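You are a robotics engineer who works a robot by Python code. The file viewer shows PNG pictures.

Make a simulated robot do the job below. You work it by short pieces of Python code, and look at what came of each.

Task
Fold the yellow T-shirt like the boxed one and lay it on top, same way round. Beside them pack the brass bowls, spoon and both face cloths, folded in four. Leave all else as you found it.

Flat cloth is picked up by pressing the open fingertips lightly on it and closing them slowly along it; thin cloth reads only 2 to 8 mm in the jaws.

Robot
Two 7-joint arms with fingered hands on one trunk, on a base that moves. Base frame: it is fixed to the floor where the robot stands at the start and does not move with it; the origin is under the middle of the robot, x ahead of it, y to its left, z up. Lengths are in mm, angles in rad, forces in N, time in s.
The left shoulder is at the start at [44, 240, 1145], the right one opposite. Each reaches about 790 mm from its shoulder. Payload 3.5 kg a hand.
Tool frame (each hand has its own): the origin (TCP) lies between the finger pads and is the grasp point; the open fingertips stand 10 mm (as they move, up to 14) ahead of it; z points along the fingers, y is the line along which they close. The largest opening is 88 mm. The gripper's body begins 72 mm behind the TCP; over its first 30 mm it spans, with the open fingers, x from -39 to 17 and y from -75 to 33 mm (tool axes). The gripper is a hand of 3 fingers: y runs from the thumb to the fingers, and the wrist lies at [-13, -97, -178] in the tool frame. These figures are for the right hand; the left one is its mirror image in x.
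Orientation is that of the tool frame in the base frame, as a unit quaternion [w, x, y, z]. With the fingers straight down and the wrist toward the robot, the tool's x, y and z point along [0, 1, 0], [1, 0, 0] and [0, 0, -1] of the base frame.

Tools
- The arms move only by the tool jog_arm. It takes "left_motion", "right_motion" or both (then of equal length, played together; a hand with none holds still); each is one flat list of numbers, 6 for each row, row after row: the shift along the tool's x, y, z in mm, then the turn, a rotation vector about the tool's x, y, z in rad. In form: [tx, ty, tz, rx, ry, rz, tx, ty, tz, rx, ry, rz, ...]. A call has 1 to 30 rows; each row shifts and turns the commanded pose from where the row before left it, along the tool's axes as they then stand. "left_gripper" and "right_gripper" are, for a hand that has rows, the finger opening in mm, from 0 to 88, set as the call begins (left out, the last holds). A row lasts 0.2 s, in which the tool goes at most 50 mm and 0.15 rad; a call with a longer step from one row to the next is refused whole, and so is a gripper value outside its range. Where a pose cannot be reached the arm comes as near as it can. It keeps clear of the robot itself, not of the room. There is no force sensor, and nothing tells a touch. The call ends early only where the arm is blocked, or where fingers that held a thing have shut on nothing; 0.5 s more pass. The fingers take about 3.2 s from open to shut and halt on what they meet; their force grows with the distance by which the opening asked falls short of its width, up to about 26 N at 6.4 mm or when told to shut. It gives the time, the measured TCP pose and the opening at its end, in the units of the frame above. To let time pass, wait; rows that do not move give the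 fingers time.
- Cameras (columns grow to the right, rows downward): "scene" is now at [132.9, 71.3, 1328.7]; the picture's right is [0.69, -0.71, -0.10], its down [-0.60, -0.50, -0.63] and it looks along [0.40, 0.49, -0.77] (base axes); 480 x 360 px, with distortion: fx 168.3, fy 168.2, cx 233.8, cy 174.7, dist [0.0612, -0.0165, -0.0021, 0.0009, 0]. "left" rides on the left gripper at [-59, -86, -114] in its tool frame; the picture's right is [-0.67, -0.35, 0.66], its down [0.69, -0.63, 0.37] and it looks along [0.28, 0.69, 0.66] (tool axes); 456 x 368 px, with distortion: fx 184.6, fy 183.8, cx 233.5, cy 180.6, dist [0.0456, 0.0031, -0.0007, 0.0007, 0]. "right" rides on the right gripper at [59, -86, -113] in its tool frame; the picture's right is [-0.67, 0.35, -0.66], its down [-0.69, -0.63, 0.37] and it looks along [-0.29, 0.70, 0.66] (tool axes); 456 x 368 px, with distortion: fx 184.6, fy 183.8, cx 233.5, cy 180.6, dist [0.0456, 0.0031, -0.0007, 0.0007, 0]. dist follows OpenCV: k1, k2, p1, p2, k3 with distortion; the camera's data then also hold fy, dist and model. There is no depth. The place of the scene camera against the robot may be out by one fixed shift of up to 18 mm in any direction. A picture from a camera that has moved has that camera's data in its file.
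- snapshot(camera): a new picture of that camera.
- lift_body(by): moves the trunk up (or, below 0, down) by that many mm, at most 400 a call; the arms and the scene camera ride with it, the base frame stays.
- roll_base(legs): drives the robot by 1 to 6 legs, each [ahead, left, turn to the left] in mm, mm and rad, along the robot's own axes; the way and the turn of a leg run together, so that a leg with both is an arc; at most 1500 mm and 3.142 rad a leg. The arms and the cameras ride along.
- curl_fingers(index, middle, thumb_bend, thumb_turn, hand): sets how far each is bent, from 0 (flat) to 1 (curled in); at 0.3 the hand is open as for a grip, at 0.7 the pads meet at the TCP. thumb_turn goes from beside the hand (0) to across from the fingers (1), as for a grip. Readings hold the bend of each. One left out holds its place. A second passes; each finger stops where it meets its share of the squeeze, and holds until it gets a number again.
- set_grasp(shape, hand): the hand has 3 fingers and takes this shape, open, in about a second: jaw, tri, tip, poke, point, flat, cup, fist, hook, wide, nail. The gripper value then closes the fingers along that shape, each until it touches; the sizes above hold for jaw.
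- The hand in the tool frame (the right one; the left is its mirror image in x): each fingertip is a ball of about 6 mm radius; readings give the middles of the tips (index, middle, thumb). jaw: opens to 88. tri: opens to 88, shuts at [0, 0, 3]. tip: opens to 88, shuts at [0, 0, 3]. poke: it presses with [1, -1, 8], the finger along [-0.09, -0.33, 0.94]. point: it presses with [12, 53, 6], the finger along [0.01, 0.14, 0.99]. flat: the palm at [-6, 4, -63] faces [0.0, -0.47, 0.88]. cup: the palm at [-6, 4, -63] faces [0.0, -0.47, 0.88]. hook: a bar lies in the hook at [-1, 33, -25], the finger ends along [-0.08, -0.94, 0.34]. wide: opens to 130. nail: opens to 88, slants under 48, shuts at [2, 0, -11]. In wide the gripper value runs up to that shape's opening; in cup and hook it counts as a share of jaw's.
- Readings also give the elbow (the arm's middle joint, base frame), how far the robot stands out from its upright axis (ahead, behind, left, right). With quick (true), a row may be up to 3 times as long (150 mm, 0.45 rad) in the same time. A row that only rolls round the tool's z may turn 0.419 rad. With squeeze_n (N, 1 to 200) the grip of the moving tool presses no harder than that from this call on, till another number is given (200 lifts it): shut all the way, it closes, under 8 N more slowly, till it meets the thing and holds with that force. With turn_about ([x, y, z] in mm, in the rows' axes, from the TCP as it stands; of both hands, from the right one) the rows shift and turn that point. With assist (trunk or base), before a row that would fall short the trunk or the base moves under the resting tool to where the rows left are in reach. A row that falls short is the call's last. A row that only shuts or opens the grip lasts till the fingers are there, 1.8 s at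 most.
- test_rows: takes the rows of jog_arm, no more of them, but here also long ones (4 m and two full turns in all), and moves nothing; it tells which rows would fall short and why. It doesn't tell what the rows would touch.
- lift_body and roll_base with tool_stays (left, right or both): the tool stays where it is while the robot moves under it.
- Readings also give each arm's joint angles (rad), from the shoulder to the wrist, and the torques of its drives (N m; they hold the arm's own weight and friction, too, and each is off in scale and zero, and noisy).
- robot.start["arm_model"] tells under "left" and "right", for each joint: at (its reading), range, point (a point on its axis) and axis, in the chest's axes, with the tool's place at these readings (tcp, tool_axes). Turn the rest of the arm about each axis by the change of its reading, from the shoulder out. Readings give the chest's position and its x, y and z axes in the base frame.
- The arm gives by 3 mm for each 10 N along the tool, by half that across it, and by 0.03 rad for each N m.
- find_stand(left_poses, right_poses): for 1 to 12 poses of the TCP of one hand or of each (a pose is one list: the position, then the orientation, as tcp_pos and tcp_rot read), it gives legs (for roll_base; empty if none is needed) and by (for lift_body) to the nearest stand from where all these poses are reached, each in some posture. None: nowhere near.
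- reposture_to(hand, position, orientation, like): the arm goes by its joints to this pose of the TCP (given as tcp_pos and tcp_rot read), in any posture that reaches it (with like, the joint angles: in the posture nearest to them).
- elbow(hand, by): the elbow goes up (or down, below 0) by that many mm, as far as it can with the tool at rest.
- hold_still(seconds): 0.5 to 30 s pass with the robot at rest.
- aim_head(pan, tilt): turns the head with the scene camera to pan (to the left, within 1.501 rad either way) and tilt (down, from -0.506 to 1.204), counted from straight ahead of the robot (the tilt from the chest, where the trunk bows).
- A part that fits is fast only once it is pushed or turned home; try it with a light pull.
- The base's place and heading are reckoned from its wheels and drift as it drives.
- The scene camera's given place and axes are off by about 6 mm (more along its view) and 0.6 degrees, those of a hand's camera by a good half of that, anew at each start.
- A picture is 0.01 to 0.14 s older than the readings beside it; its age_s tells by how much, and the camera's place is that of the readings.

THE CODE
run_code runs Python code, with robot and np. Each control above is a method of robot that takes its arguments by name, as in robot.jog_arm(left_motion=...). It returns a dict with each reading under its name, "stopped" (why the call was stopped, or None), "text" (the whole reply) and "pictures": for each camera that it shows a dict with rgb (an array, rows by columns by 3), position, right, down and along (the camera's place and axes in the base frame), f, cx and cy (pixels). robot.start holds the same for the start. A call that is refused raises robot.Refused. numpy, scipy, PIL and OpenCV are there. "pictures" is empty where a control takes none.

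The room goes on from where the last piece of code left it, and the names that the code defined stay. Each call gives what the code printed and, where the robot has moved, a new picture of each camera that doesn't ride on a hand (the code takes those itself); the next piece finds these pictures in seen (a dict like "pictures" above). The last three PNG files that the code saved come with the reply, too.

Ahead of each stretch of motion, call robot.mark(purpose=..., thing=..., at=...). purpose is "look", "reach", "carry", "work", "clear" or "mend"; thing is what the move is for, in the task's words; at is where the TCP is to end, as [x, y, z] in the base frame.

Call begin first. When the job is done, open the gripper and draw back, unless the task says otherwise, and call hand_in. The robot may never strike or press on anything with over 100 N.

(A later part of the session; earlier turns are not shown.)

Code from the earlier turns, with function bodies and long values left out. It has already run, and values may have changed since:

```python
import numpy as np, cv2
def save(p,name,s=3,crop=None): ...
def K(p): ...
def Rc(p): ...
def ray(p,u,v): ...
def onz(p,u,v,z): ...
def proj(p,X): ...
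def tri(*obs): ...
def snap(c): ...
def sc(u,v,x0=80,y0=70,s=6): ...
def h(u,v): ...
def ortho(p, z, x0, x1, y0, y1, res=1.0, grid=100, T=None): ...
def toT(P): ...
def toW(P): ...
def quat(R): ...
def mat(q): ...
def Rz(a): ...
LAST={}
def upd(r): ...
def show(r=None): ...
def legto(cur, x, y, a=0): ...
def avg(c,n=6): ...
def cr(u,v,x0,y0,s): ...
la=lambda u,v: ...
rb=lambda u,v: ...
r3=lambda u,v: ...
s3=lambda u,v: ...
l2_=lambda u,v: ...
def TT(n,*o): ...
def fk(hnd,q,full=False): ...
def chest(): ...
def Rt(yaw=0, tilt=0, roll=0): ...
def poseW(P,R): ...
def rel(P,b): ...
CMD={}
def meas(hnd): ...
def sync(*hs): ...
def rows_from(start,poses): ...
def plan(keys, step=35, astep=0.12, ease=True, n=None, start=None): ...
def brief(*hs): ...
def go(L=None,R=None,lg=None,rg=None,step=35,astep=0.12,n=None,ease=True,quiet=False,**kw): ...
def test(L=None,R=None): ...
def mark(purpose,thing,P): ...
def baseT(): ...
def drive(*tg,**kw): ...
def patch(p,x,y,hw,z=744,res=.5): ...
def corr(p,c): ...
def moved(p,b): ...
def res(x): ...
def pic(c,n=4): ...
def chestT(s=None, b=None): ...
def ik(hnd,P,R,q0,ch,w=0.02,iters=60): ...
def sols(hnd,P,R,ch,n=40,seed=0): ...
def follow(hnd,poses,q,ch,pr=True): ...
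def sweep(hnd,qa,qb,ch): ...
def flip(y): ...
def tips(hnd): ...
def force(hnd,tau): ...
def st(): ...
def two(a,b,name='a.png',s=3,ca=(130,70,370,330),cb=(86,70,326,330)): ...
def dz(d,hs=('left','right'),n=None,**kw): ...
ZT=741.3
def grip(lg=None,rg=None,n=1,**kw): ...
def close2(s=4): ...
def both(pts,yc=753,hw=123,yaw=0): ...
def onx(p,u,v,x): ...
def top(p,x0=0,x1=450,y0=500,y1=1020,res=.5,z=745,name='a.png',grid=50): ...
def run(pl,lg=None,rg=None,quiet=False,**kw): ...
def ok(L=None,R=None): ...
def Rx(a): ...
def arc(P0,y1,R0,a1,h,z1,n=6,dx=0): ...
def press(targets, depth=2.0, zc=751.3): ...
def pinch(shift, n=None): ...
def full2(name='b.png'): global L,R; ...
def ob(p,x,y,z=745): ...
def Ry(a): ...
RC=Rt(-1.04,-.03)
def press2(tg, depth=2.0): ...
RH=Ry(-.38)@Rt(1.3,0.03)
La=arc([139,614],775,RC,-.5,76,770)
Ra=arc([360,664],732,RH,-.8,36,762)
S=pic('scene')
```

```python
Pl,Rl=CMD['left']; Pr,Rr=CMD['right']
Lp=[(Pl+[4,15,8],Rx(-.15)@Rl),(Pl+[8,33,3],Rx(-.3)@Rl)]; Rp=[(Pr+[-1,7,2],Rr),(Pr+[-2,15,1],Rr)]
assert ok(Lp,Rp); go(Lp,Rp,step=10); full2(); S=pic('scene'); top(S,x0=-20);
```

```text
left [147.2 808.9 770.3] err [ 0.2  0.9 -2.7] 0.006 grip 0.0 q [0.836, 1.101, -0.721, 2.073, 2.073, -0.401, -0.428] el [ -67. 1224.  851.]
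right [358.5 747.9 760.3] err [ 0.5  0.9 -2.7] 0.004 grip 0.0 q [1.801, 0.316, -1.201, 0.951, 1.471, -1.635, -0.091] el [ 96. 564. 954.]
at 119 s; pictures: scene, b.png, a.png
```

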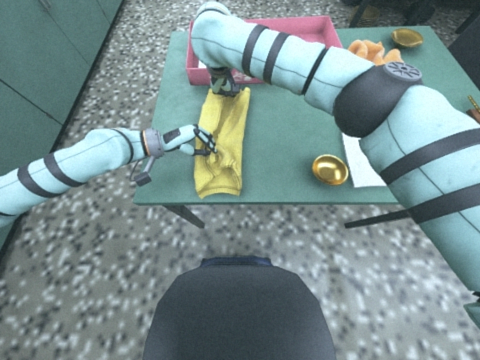

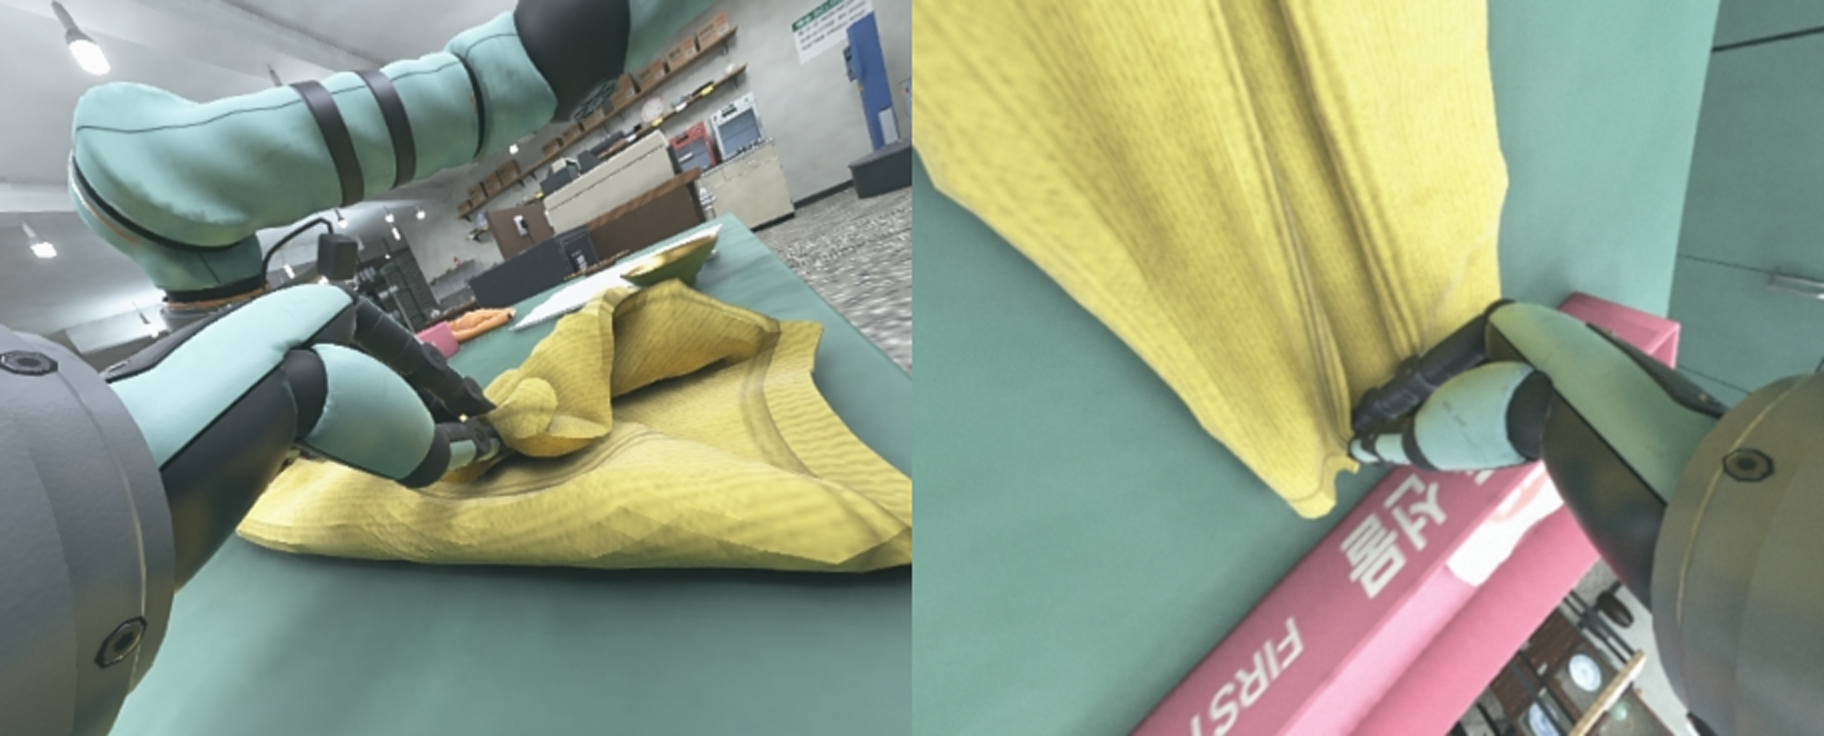

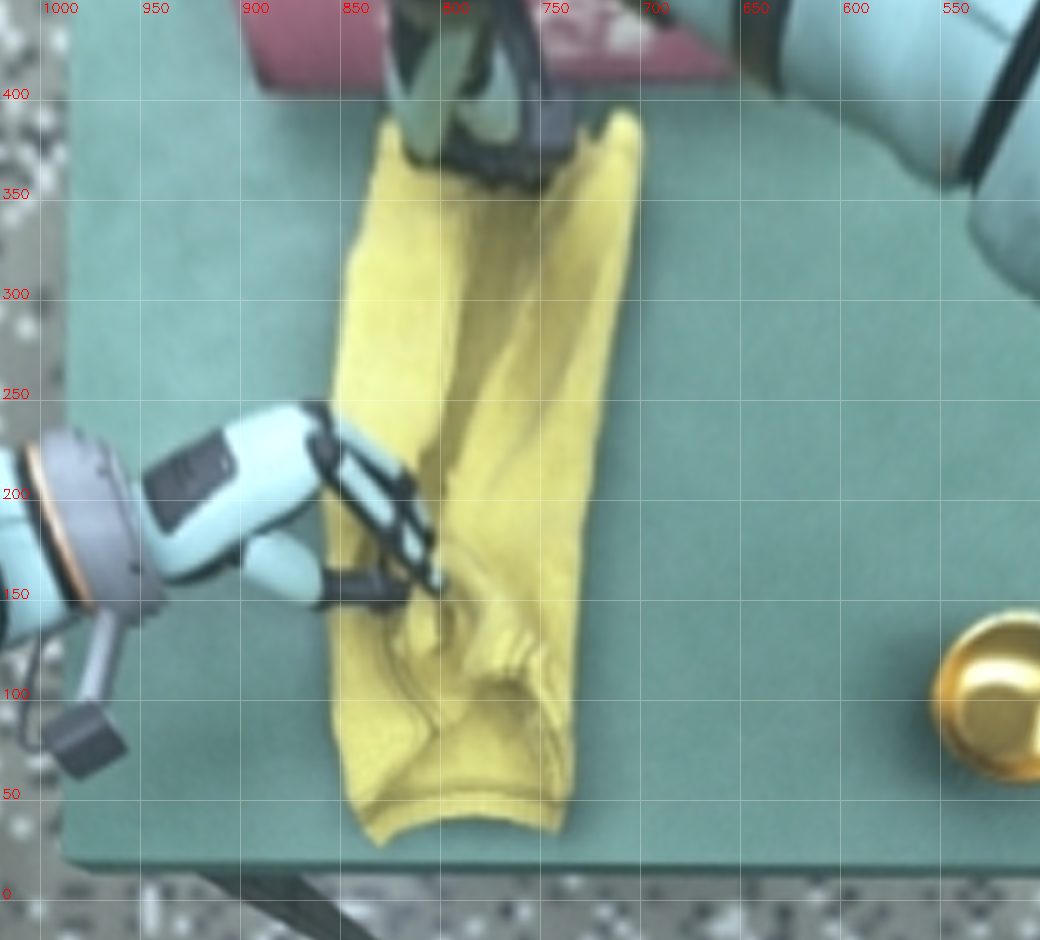

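```python
mark('mend','yellow T-shirt',[135,680,820])
Lp=[([142,775,812],Rx(-.5)@RC),([136,725,832],Rx(-.3)@RC),([132,678,824],Rx(-.05)@RC)]
assert ok(Lp); go(Lp,step=22); full2(); S=pic('scene'); top(S,x0=-20);
```

```text
left [132.  678.4 821.2] err [-0.   0.4 -2.8] 0.002 grip 0.0 q [1.876, 0.752, -1.3, 2.021, 1.518, -1.183, 1.093] el [  92. 1060. 1010.]
at 122 s; pictures: scene, b.png, a.png
```

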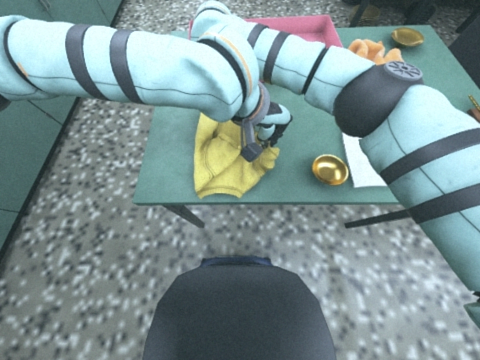

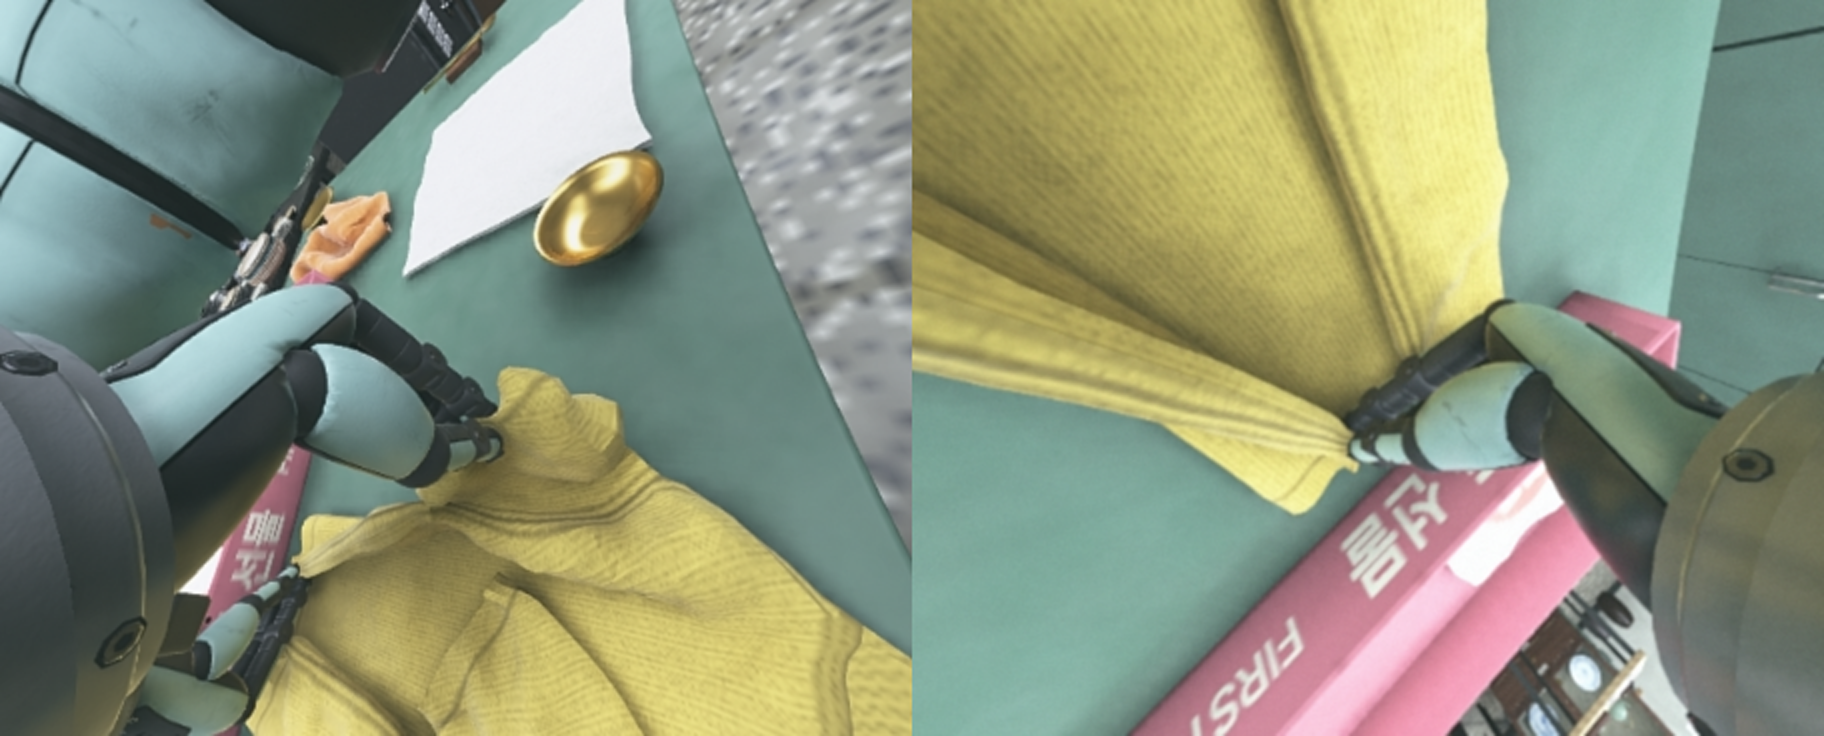

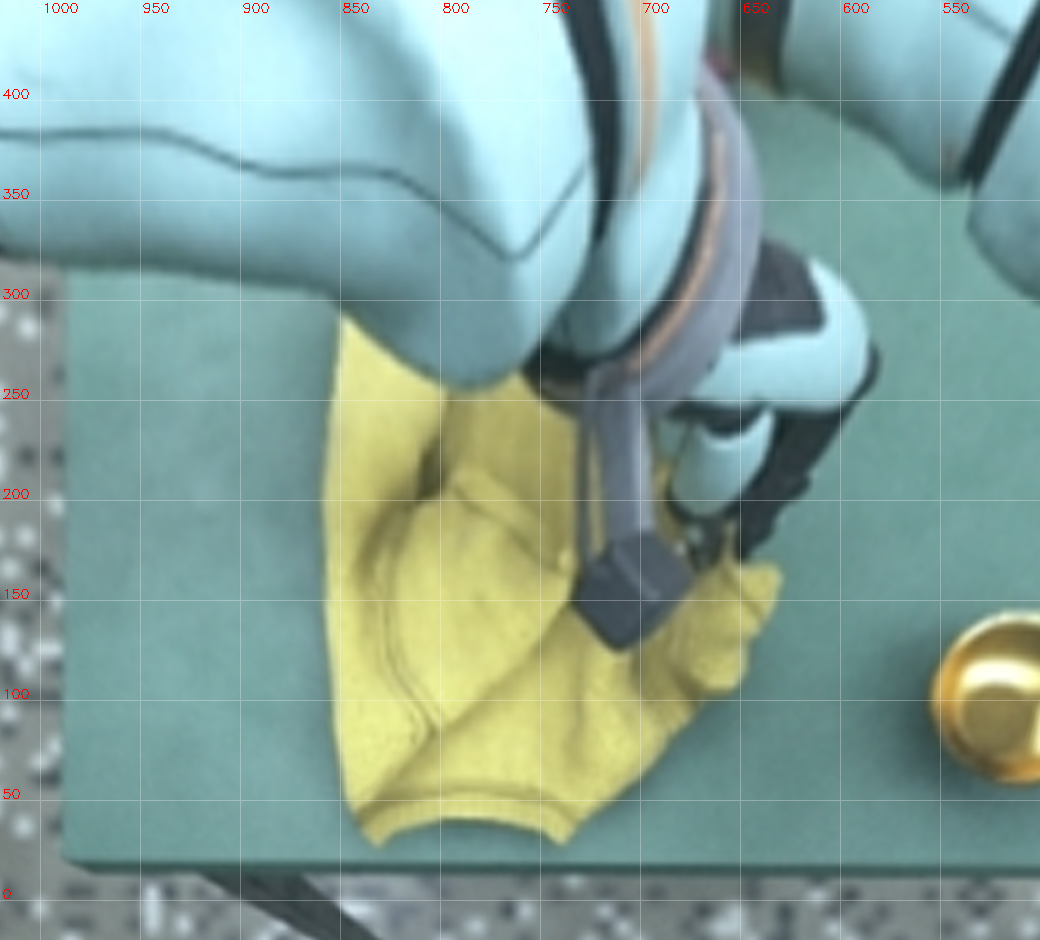

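```python
mark('work','yellow T-shirt',[146,776,770])
Lp=[([138,712,826],Rx(-.2)@Ry(.15)@Rt(-1.5,0)),([143,752,810],Rx(-.4)@Ry(.1)@Rt(-1.9,0)),([146,776,772],Rx(-.6)@Rt(-2.1,0))]
assert ok(Lp); go(Lp,step=20); full2(); S=pic('scene'); top(S,x0=-20);
```

```text
left [146.4 777.7 769.5] err [ 0.4  1.7 -2.5] 0.004 grip 0.0 q [1.105, 0.826, -0.696, 1.731, 2.506, -1.332, -1.096] el [   7. 1148.  838.]
at 125 s; pictures: scene, b.png, a.png
```

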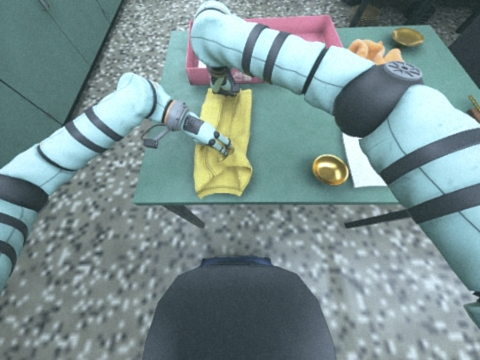

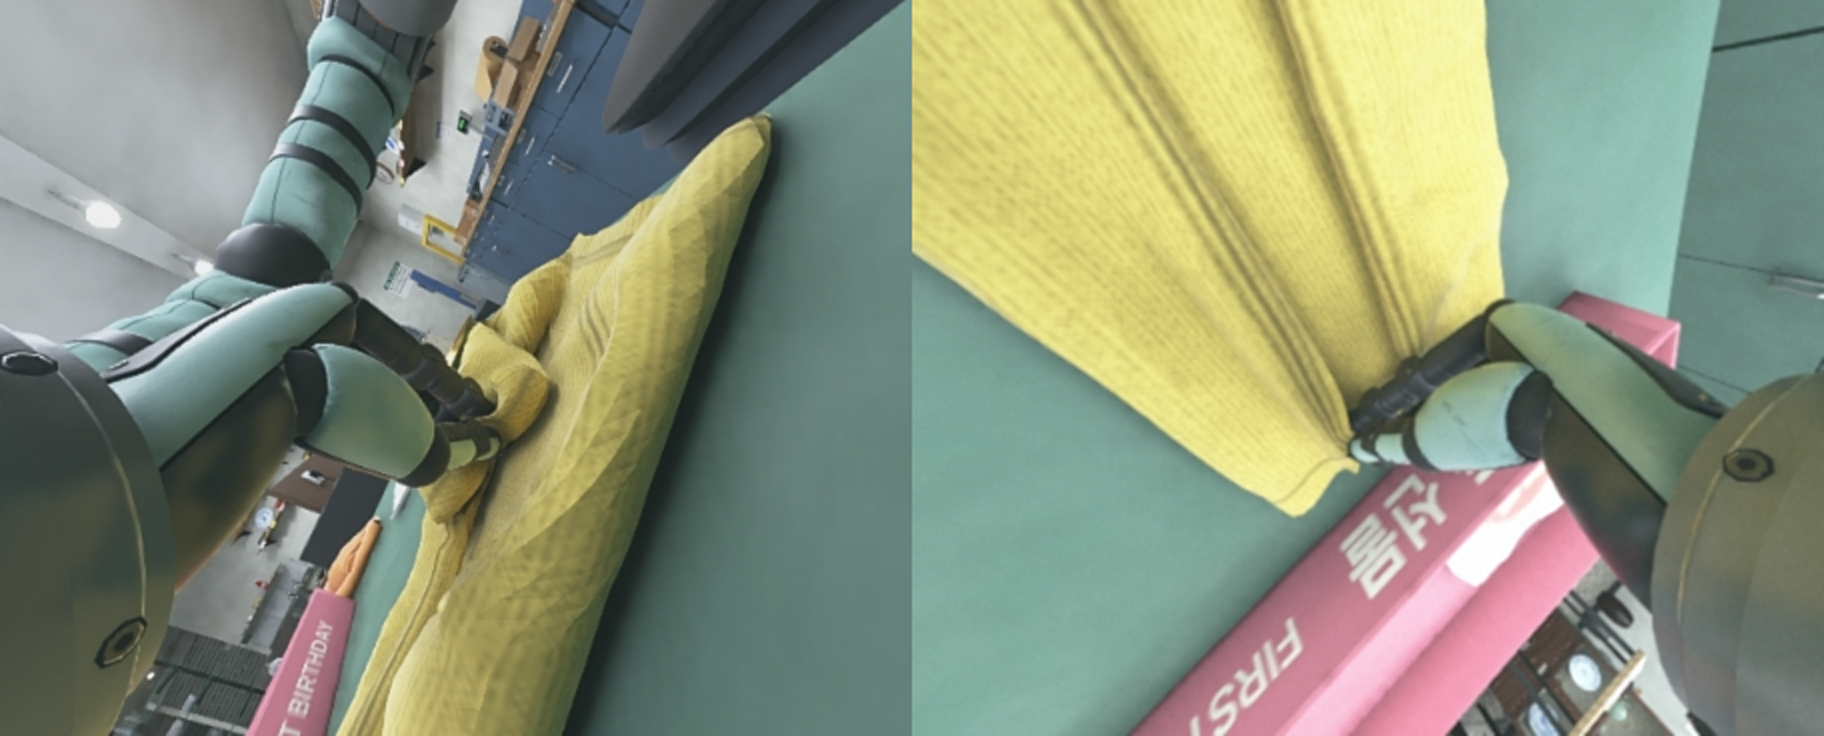

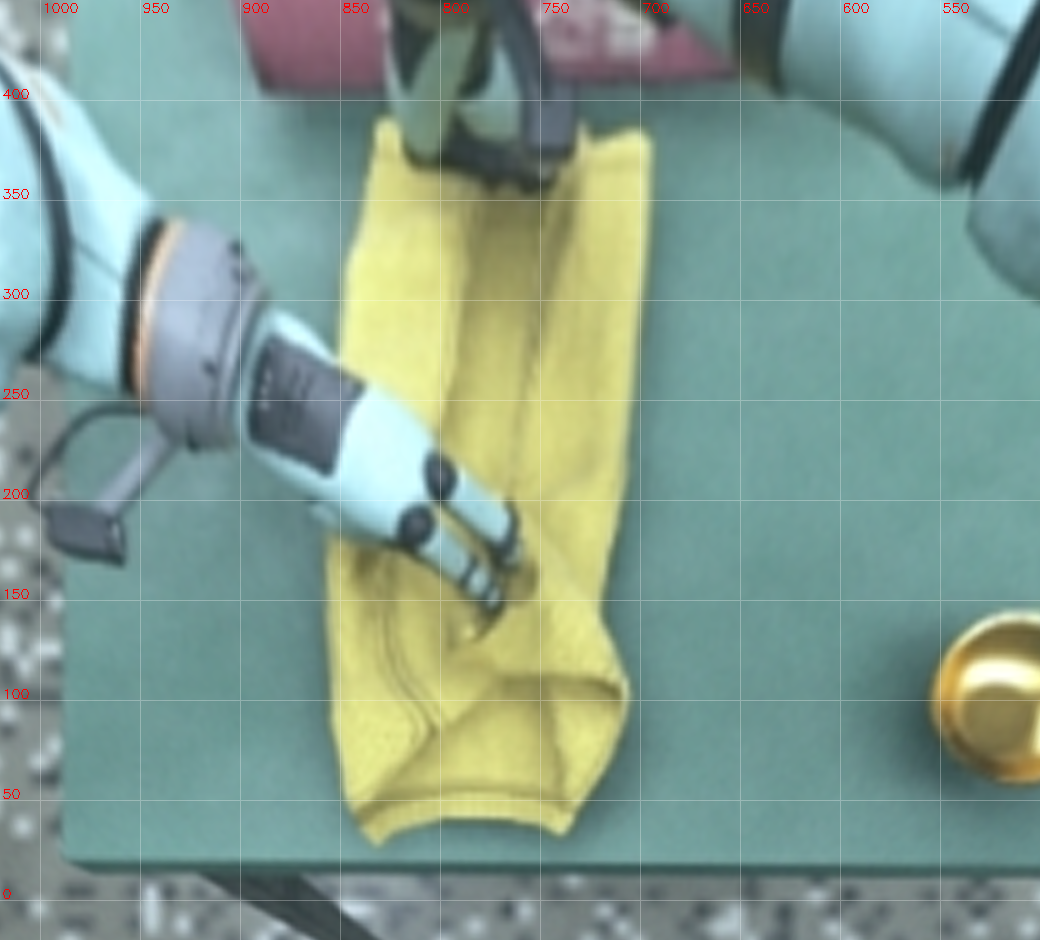

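```python
mark('clear','yellow T-shirt',[130,830,820])
Pl,Rl=CMD['left']; yv=Rl[:,1]
go([(Pl-yv*4+[0,2,4],Rl),(Pl-yv*8+[0,8,10],Rl)],lg=20,n=4,ease=False,quiet=True)
Lp=[(Pl+[-3,35,28],Rx(-.5)@Rt(-1.9,0)),([120,850,820],Rx(-.2)@Rt(-1.2,0))]
assert ok(Lp); go(Lp,step=25); full2(); S=pic('scene'); top(S,x0=-20);
```

```text
left [120.2 851.5 817.4] err [ 0.2  1.5 -2.6] 0.002 grip 21.6 q [1.311, 1.368, -0.89, 2.286, 1.824, -0.878, 0.25] el [ -33. 1237.  972.]
at 129 s; pictures: scene, b.png, a.png
```

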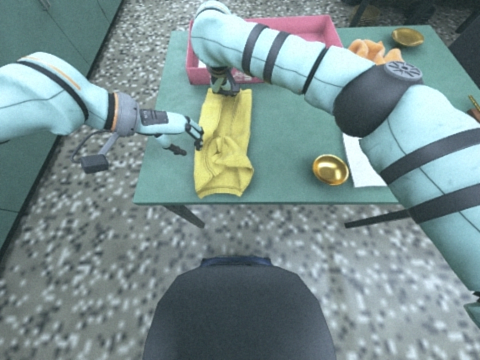

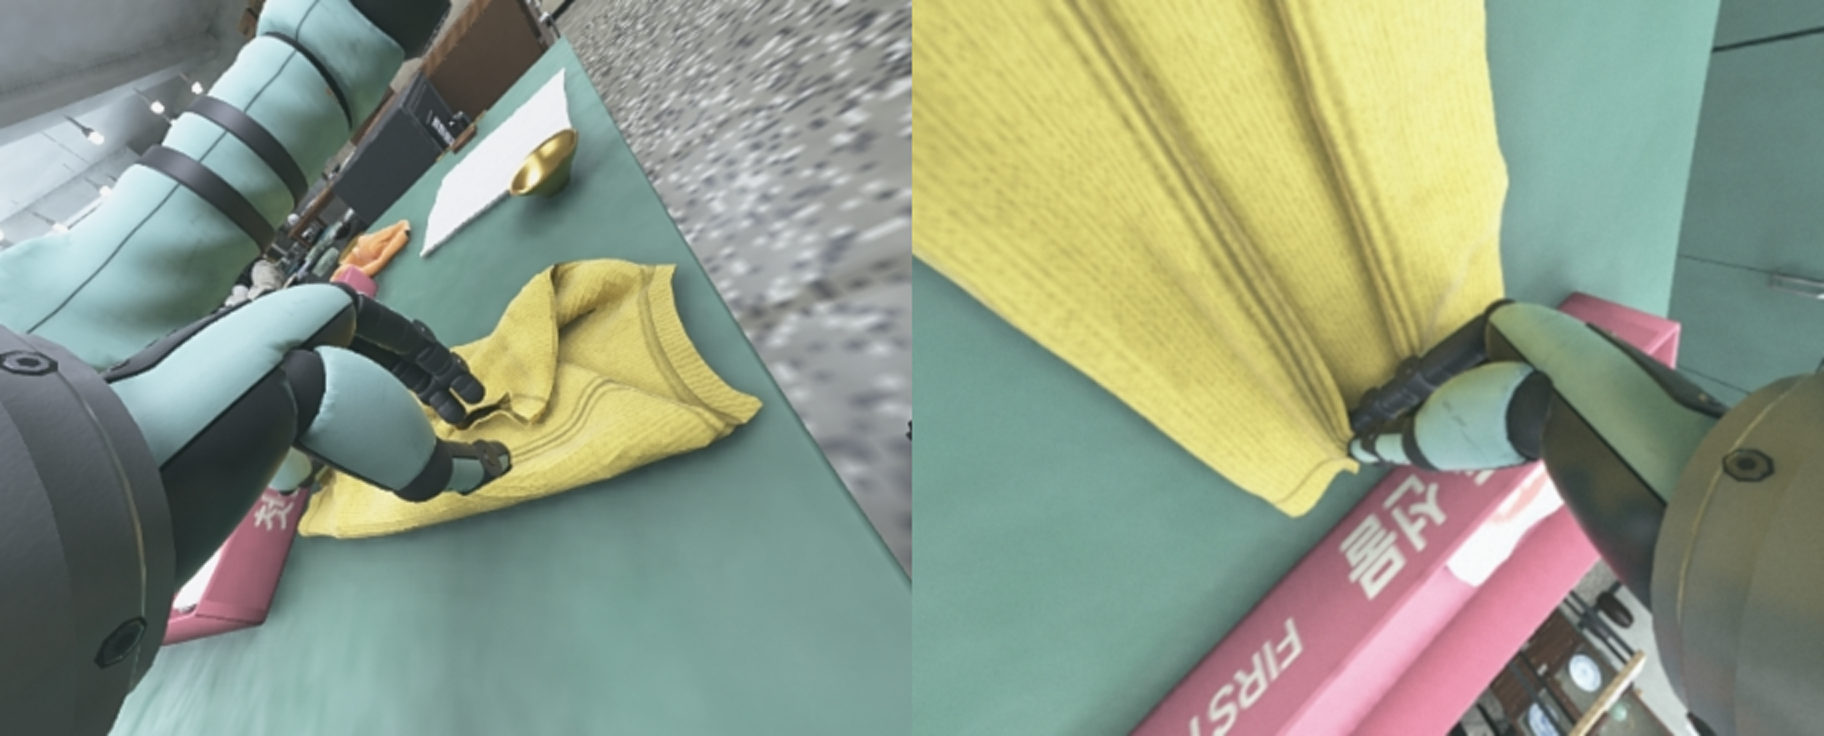

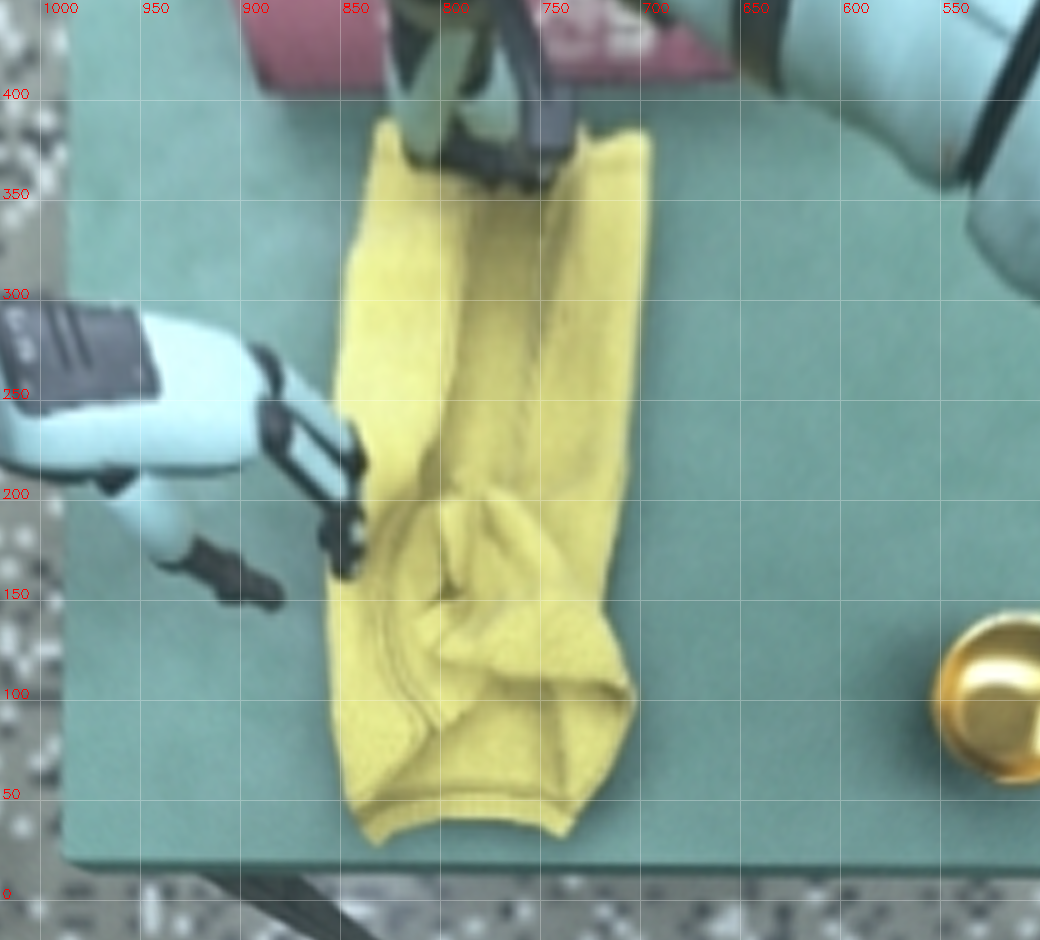

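```python
S=pic('scene',8);L=pic('left',8)
save(L,'a.png',8,(205,120,390,270)); save(S,'b.png',16,(188,130,263,200))
```

```text
at 129 s; pictures: a.png, b.png
```

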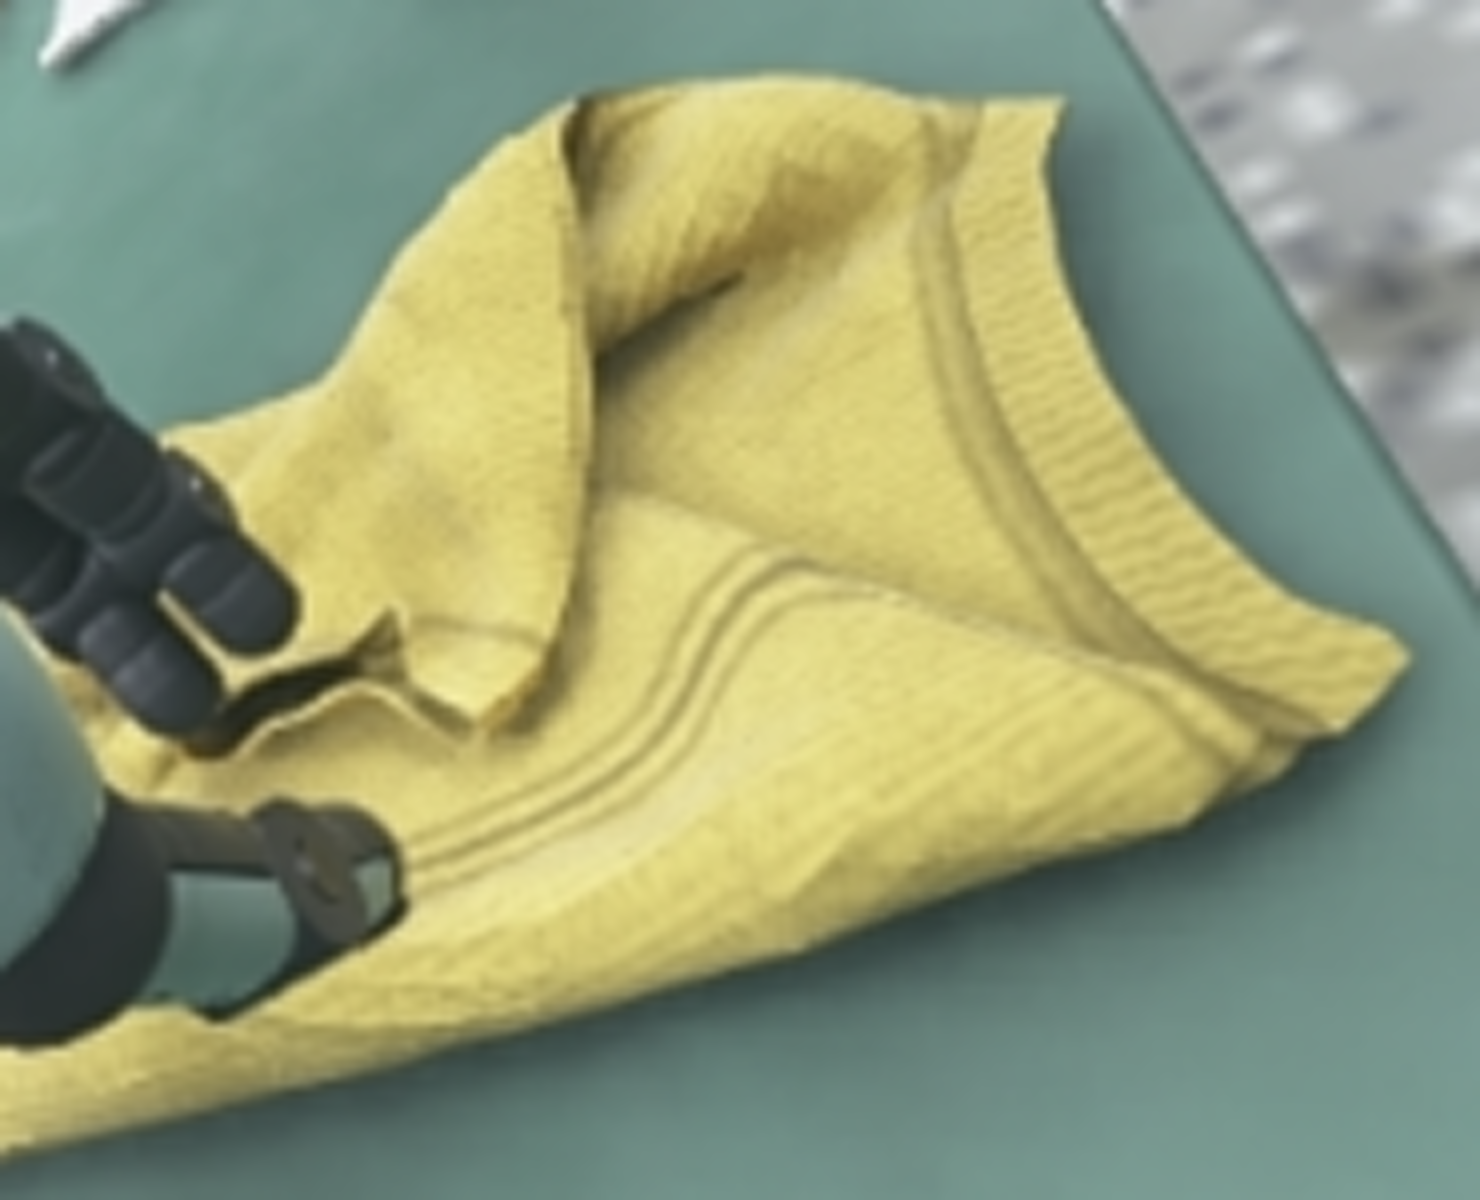

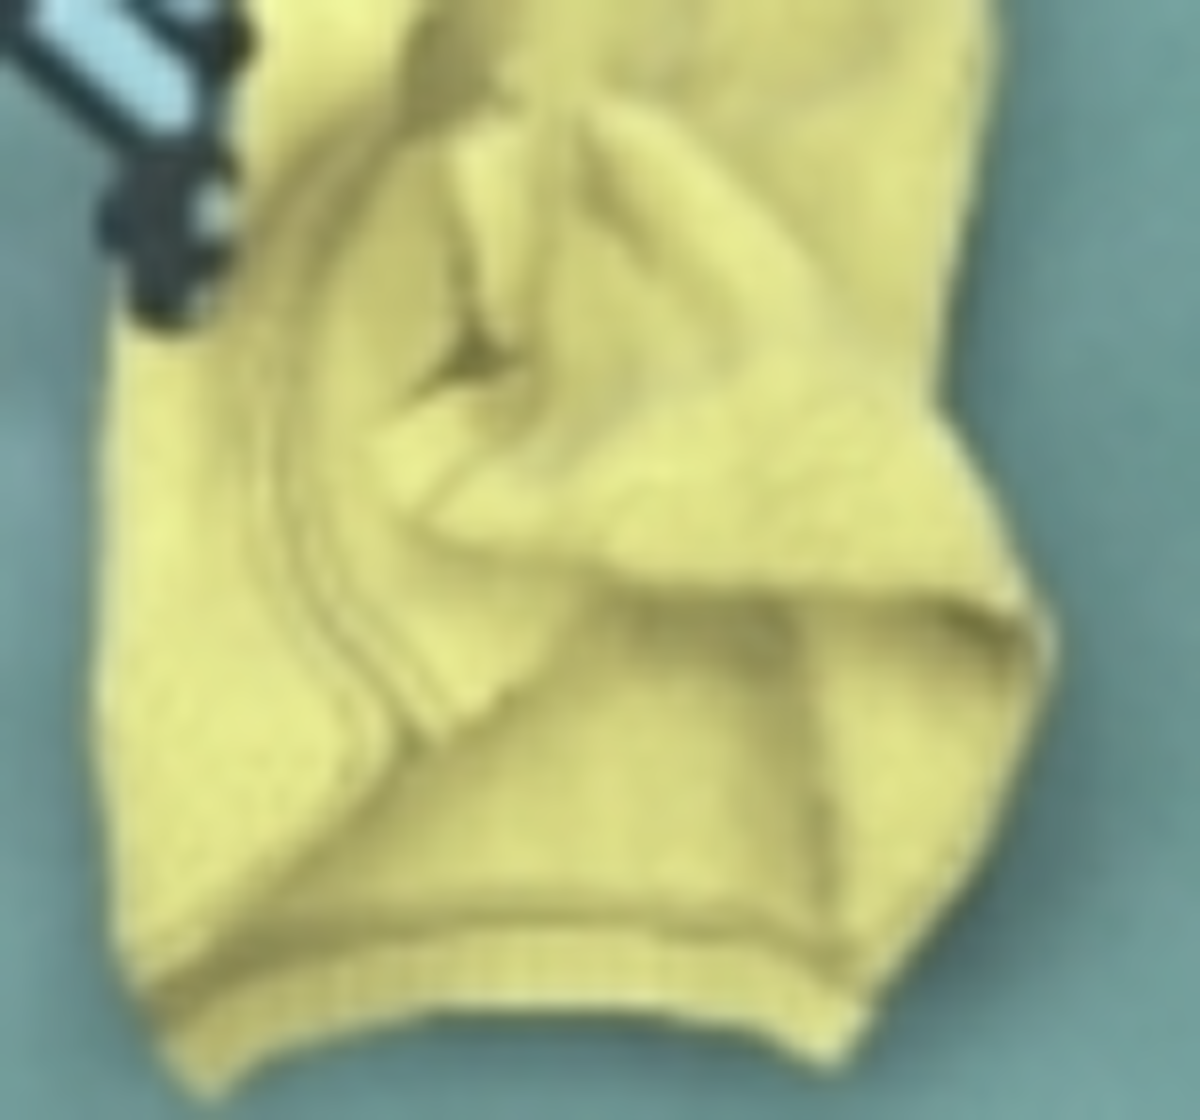

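```python
a_=lambda u,v:(L,*cr(u,v,205,120,8)); b_=lambda u,v:(S,*cr(u,v,188,130,16))
TT('peak',a_(575,100),b_(1050,640))
TT('cuff corner',a_(480,725),b_(372,440))
TT('cuff seam pt',a_(550,640),b_(425,520))
TT('collar R',a_(1065,100),b_(835,1068))
TT('collar L',a_(1410,657),b_(212,1105))
TT('L armhole',a_(800,562),b_(425,735))
TT('gap',a_(392,615),b_(520,365))
TT('waist',a_(325,382),b_(935,395))
```

```text
peak [ 90.8 705.6 768.6] [0.4, 0.4]
cuff corner [132.3 811.  752.6] [2.2, 2.2]
cuff seam pt [118.  802.  753.3] [1.5, 1.5]
collar R [ 29.7 738.9 745.7] [1.3, 1.3]
collar L [ 27.8 833.2 736.4] [1.2, 1.2]
L armhole [ 82.4 801.5 748.5] [2.0, 2.0]
gap [144.5 787.1 756.1] [1.7, 1.7]
waist [151.8 720.6 750.5] [7.4, 7.4]
at 129 s; pictures: none, as the robot has not moved
```

```python
RS=Rt(-.7,.65)
Lp=[([100,810,805],Rt(-.85,.45)),([96,772,782],RS),([100,767,767],RS)]
Lq=[([111,760,766],RS),([104,740,806],Rx(.15)@RS),([98,690,815],Rx(.4)@RS),([96,650,785],Rx(.5)@RS),([96,700,818],Rx(.3)@RS),([98,755,800],Rx(.1)@RS),([100,783,765],RS)]
assert ok(Lp+Lq)
mark('mend','yellow T-shirt',[111,760,766])
go(Lp,lg=24,step=22); print(tips('left')); full2(); S=pic('scene'); top(S,x0=-20);
```

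```text
left hand would fall short: row 1, 2, 3, 5, 9, 10 (row 1: joint 4 at its end (1 is at the shoulder); short by 10.0 mm and 0.087 rad; another posture of the arm reaches the last pose; with assist the robot looks for a place from which the rows are in reach)
left fingertips at the last pose, as now bent (base frame): [[77.0, 1106.0, 770.0], [82.0, 1119.0, 770.0], [54.0, 1121.0, 750.0]]
Traceback (most recent call last):
  File "code54", line 5, in <module>
    assert ok(Lp+Lq)
           ~~^^^^^^^
AssertionError
at 129 s; pictures: scene
```

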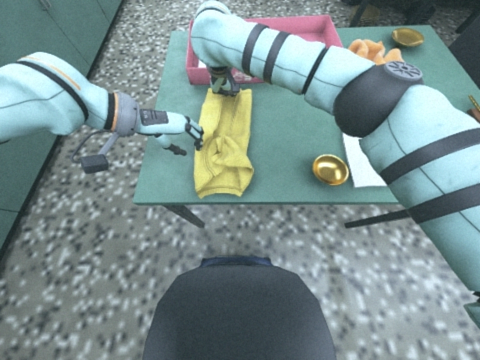

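```python
for yaw,tl in((0,.6),(-.2,.6),(0,.5),(-.2,.45),(.15,.6)):
    RS=Rt(yaw,tl)
    Lp=[([125,800,815],Rt(-.6,.15)),([100,768,790],Rt(yaw-.1,tl-.15)),([100,760,767],RS)]
    Lq=[([111,758,766],RS),([104,740,806],RS),([98,690,815],Rx(.2)@RS),([96,650,785],Rx(.3)@RS),([96,700,818],Rx(.2)@RS),([98,755,800],RS),([102,783,765],RS)]
    print(yaw,tl,ok(Lp+Lq))
```

```text
0 0.6 True
-0.2 0.6 True
0 0.5 True
-0.2 0.45 True
0.15 0.6 True
at 129 s; pictures: scene
```

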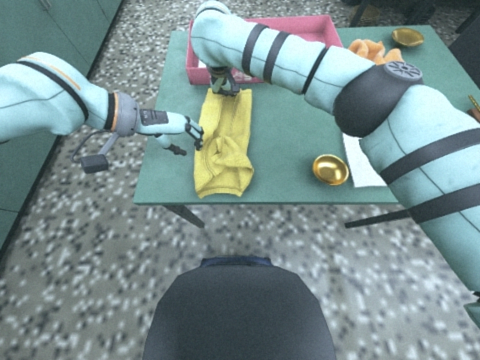

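```python
RS=Rt(-.2,.6)
Lp=[([125,800,815],Rt(-.6,.15)),([100,768,792],Rt(-.3,.45)),([100,759,772],RS)]
mark('mend','yellow T-shirt',[111,758,766])
go(Lp,lg=24,step=25); print(tips('left')); full2(); S=pic('scene'); save(L,'a.png',5,(140,90,400,310))
```

```text
TROUBLE None 31.66590519915458 ["left hand out of reach, approached as far as the arm can: row 9 (row 9: the arm would meet the robot's body; short by 7.0 mm and 0.052 rad)", "left joints allow a turn about the tool's z of: [0.0, 0.0]"]
left [105.2 777.  797.5] err [ 5.2 18.  25.5] 0.302 grip 24.6 q [0.579, -0.023, -0.536, 2.52, 0.511, -2.147, 0.923] el [-139.  952.  686.]
Traceback (most recent call last):
  File "code56", line 5, in <module>
    go(Lp,lg=24,step=25); print(tips('left')); full2(); S=pic('scene'); save(L,'a.png',5,(140,90,400,310))
    ~~^^^^^^^^^^^^^^^^^^
  File "code13", line 53, in go
    return run(plan(keys,step,astep,ease,n),lg,rg,quiet,**kw)
  File "code31", line 14, in run
    print('TROUBLE',r['stopped'],big,[l for l in r['text'].split('\n') if not l.startswith(('left_','right_','chest','head','trunk','robot','stands','clock'))]); brief(*pl.keys()); sync(*pl.keys()); raise RuntimeError('move fell short')
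                                                                                                                                                                                                       ^^^^^^^^^^^^^^^^^^^^^^^^^^^^^^^^^^^^^
RuntimeError: move fell short
at 132 s; pictures: scene
```

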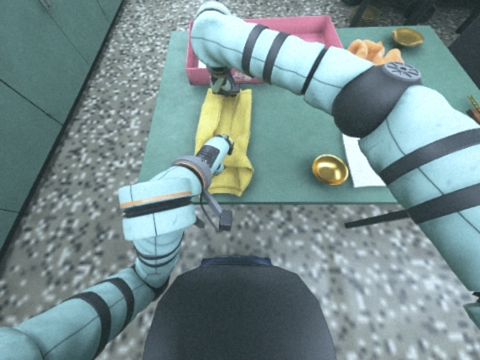

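```python
_run=run
def run(pl,lg=None,rg=None,quiet=False,check=True,**kw):
    if check:
        k={h_:v[:30] for h_,v in pl.items()}
        if not ok(k.get('left'),k.get('right')): raise RuntimeError('not in reach; nothing moved')
    return _run(pl,lg,rg,quiet,**kw)
mark('clear','yellow T-shirt',[345,770,790])
Pr,Rr=CMD['right']
go(R=[(Pr+[0,3,2],Rr),(Pr+[-2,12,7],Rr)],rg=20,n=4,ease=False,quiet=True)
go(R=[(Pr+[-10,14,25],Rx(.3)@Rr)],step=20,quiet=True)
mark('mend','yellow T-shirt',[105,777,860])
r=upd(robot.lift_body(by=65)); sync(); print(r['stopped'])
r=upd(robot.elbow(hand='left',by=170)); sync(); brief(); print(chestT()[0])
S=pic('scene'); top(S,x0=-20); full2()
```

```text
None
left [105.4 777.4 862.6] err [0. 0. 0.] 0.0 grip 24.6 q [1.239, 0.794, -1.164, 2.445, 0.838, -1.897, 1.967] el [  10. 1126.  960.]
right [349.4 762.6 849.2] err [0. 0. 0.] 0.0 grip 19.4 q [1.557, 0.265, -0.82, 0.925, 1.304, -1.515, -0.26] el [  59.  552. 1002.]
[-292.3125  751.9625 1065.2   ]
at 137 s; pictures: scene, a.png, b.png
```

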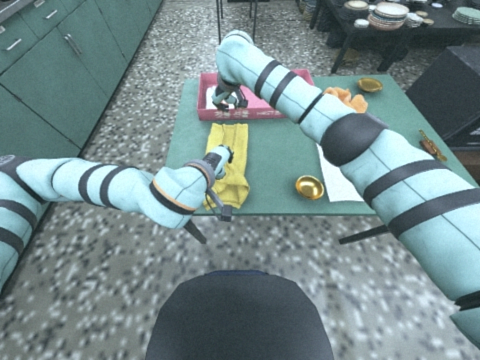

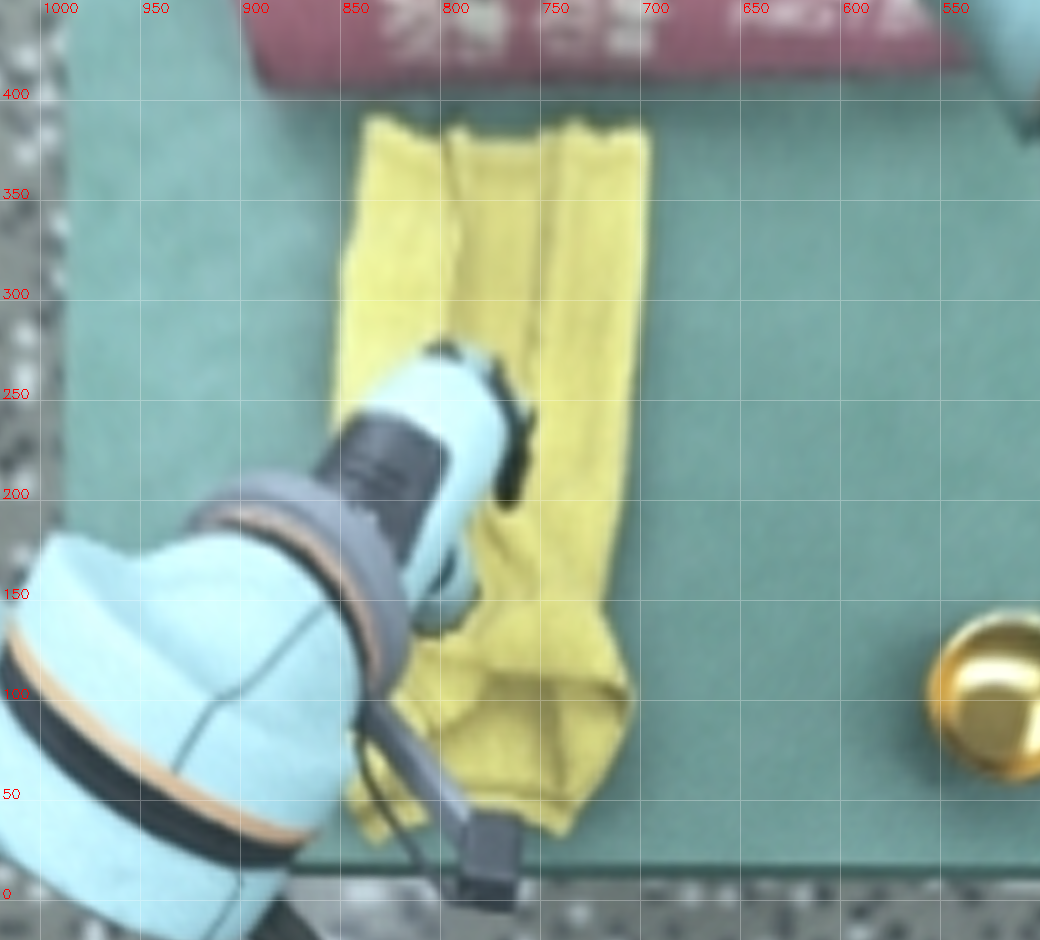

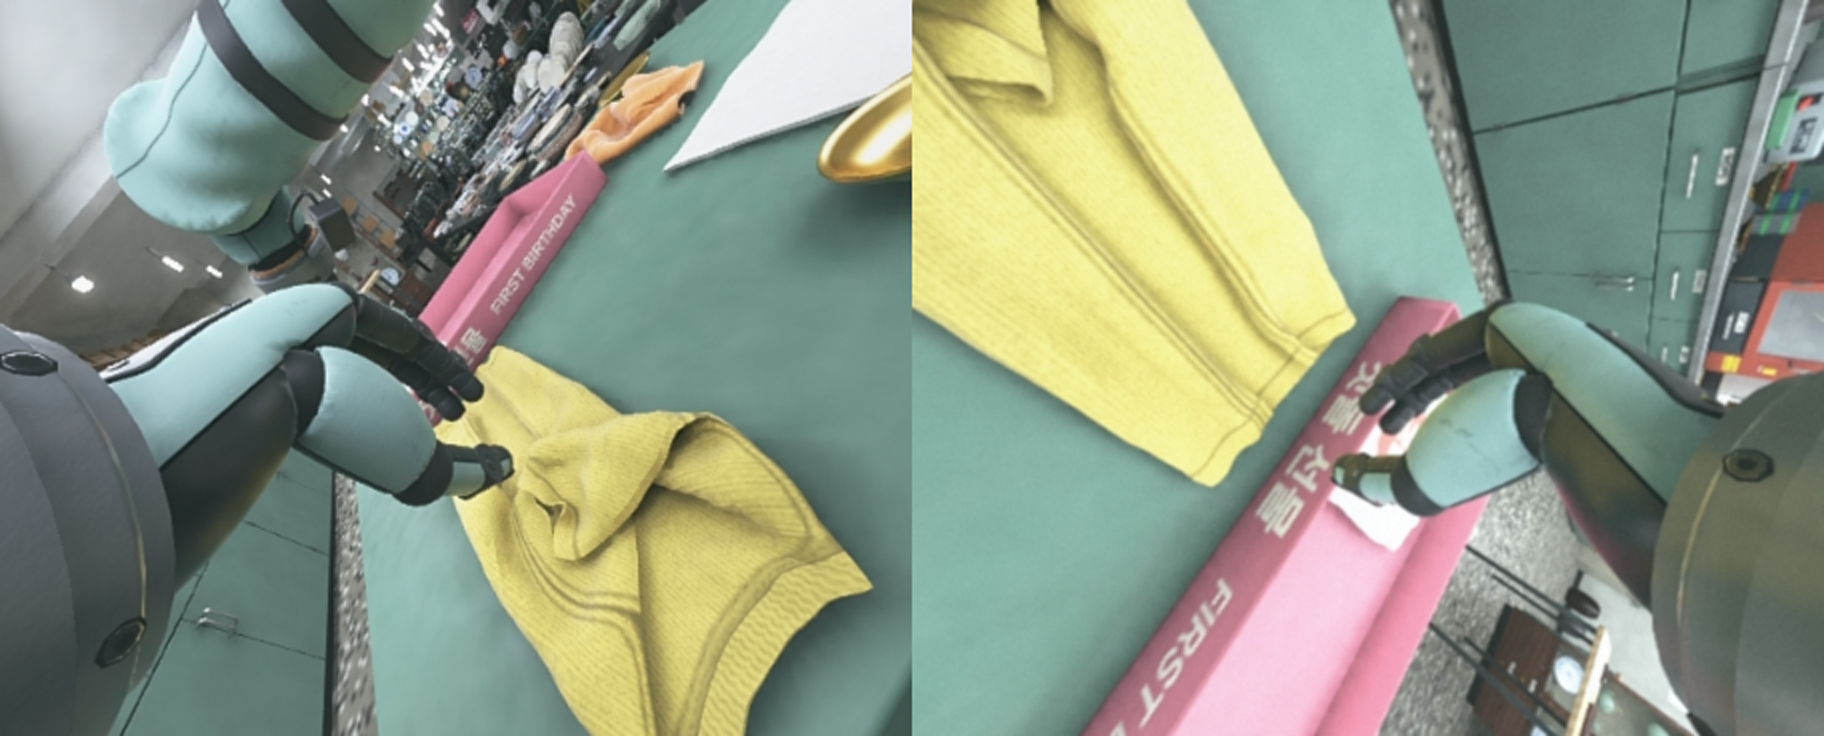

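```python
# seam curve: rays of the left picture against the scene picture's seam line
for (u,v) in [(672,440),(660,470),(640,500),(612,530)]:
    o,d=ray(L,*cr(u,v,0,0,2)); best=[]
    for t in np.arange(100,320,.5):
        X=o+d*t; g=toT(onz(S,*proj(S,X)[0],745)); xs=np.interp(g[1],[704,720,745,775,800],[103,108,110,113,120]); best.append((abs(g[0]-xs),t))
    print(toT(o+d*min(best)[1]).round(1))
Lp=[([97,764,815],Rt(-.3,.5)),([98,759,772],RS)]
go(Lp,lg=24,step=25); print(tips('left')); full2(); save(L,'a.png',5,(140,90,400,310))
```

```text
[ 93.1 728.2 776.1]
[102.2 741.3 760.1]
[106.7 759.4 754.4]
[108.8 780.6 756.6]
left [ 97.2 758.6 772.1] err [-0.8 -0.4  0.1] 0.002 grip 24.6 q [1.0, 0.578, -1.445, 2.225, 0.194, -2.012, 2.194] el [ -29. 1089.  869.]
[[112.1769 750.1747 779.0313]
 [115.3434 764.2253 779.6347]
 [ 83.1975 760.9391 760.4447]]
at 139 s; pictures: scene, b.png, a.png
```

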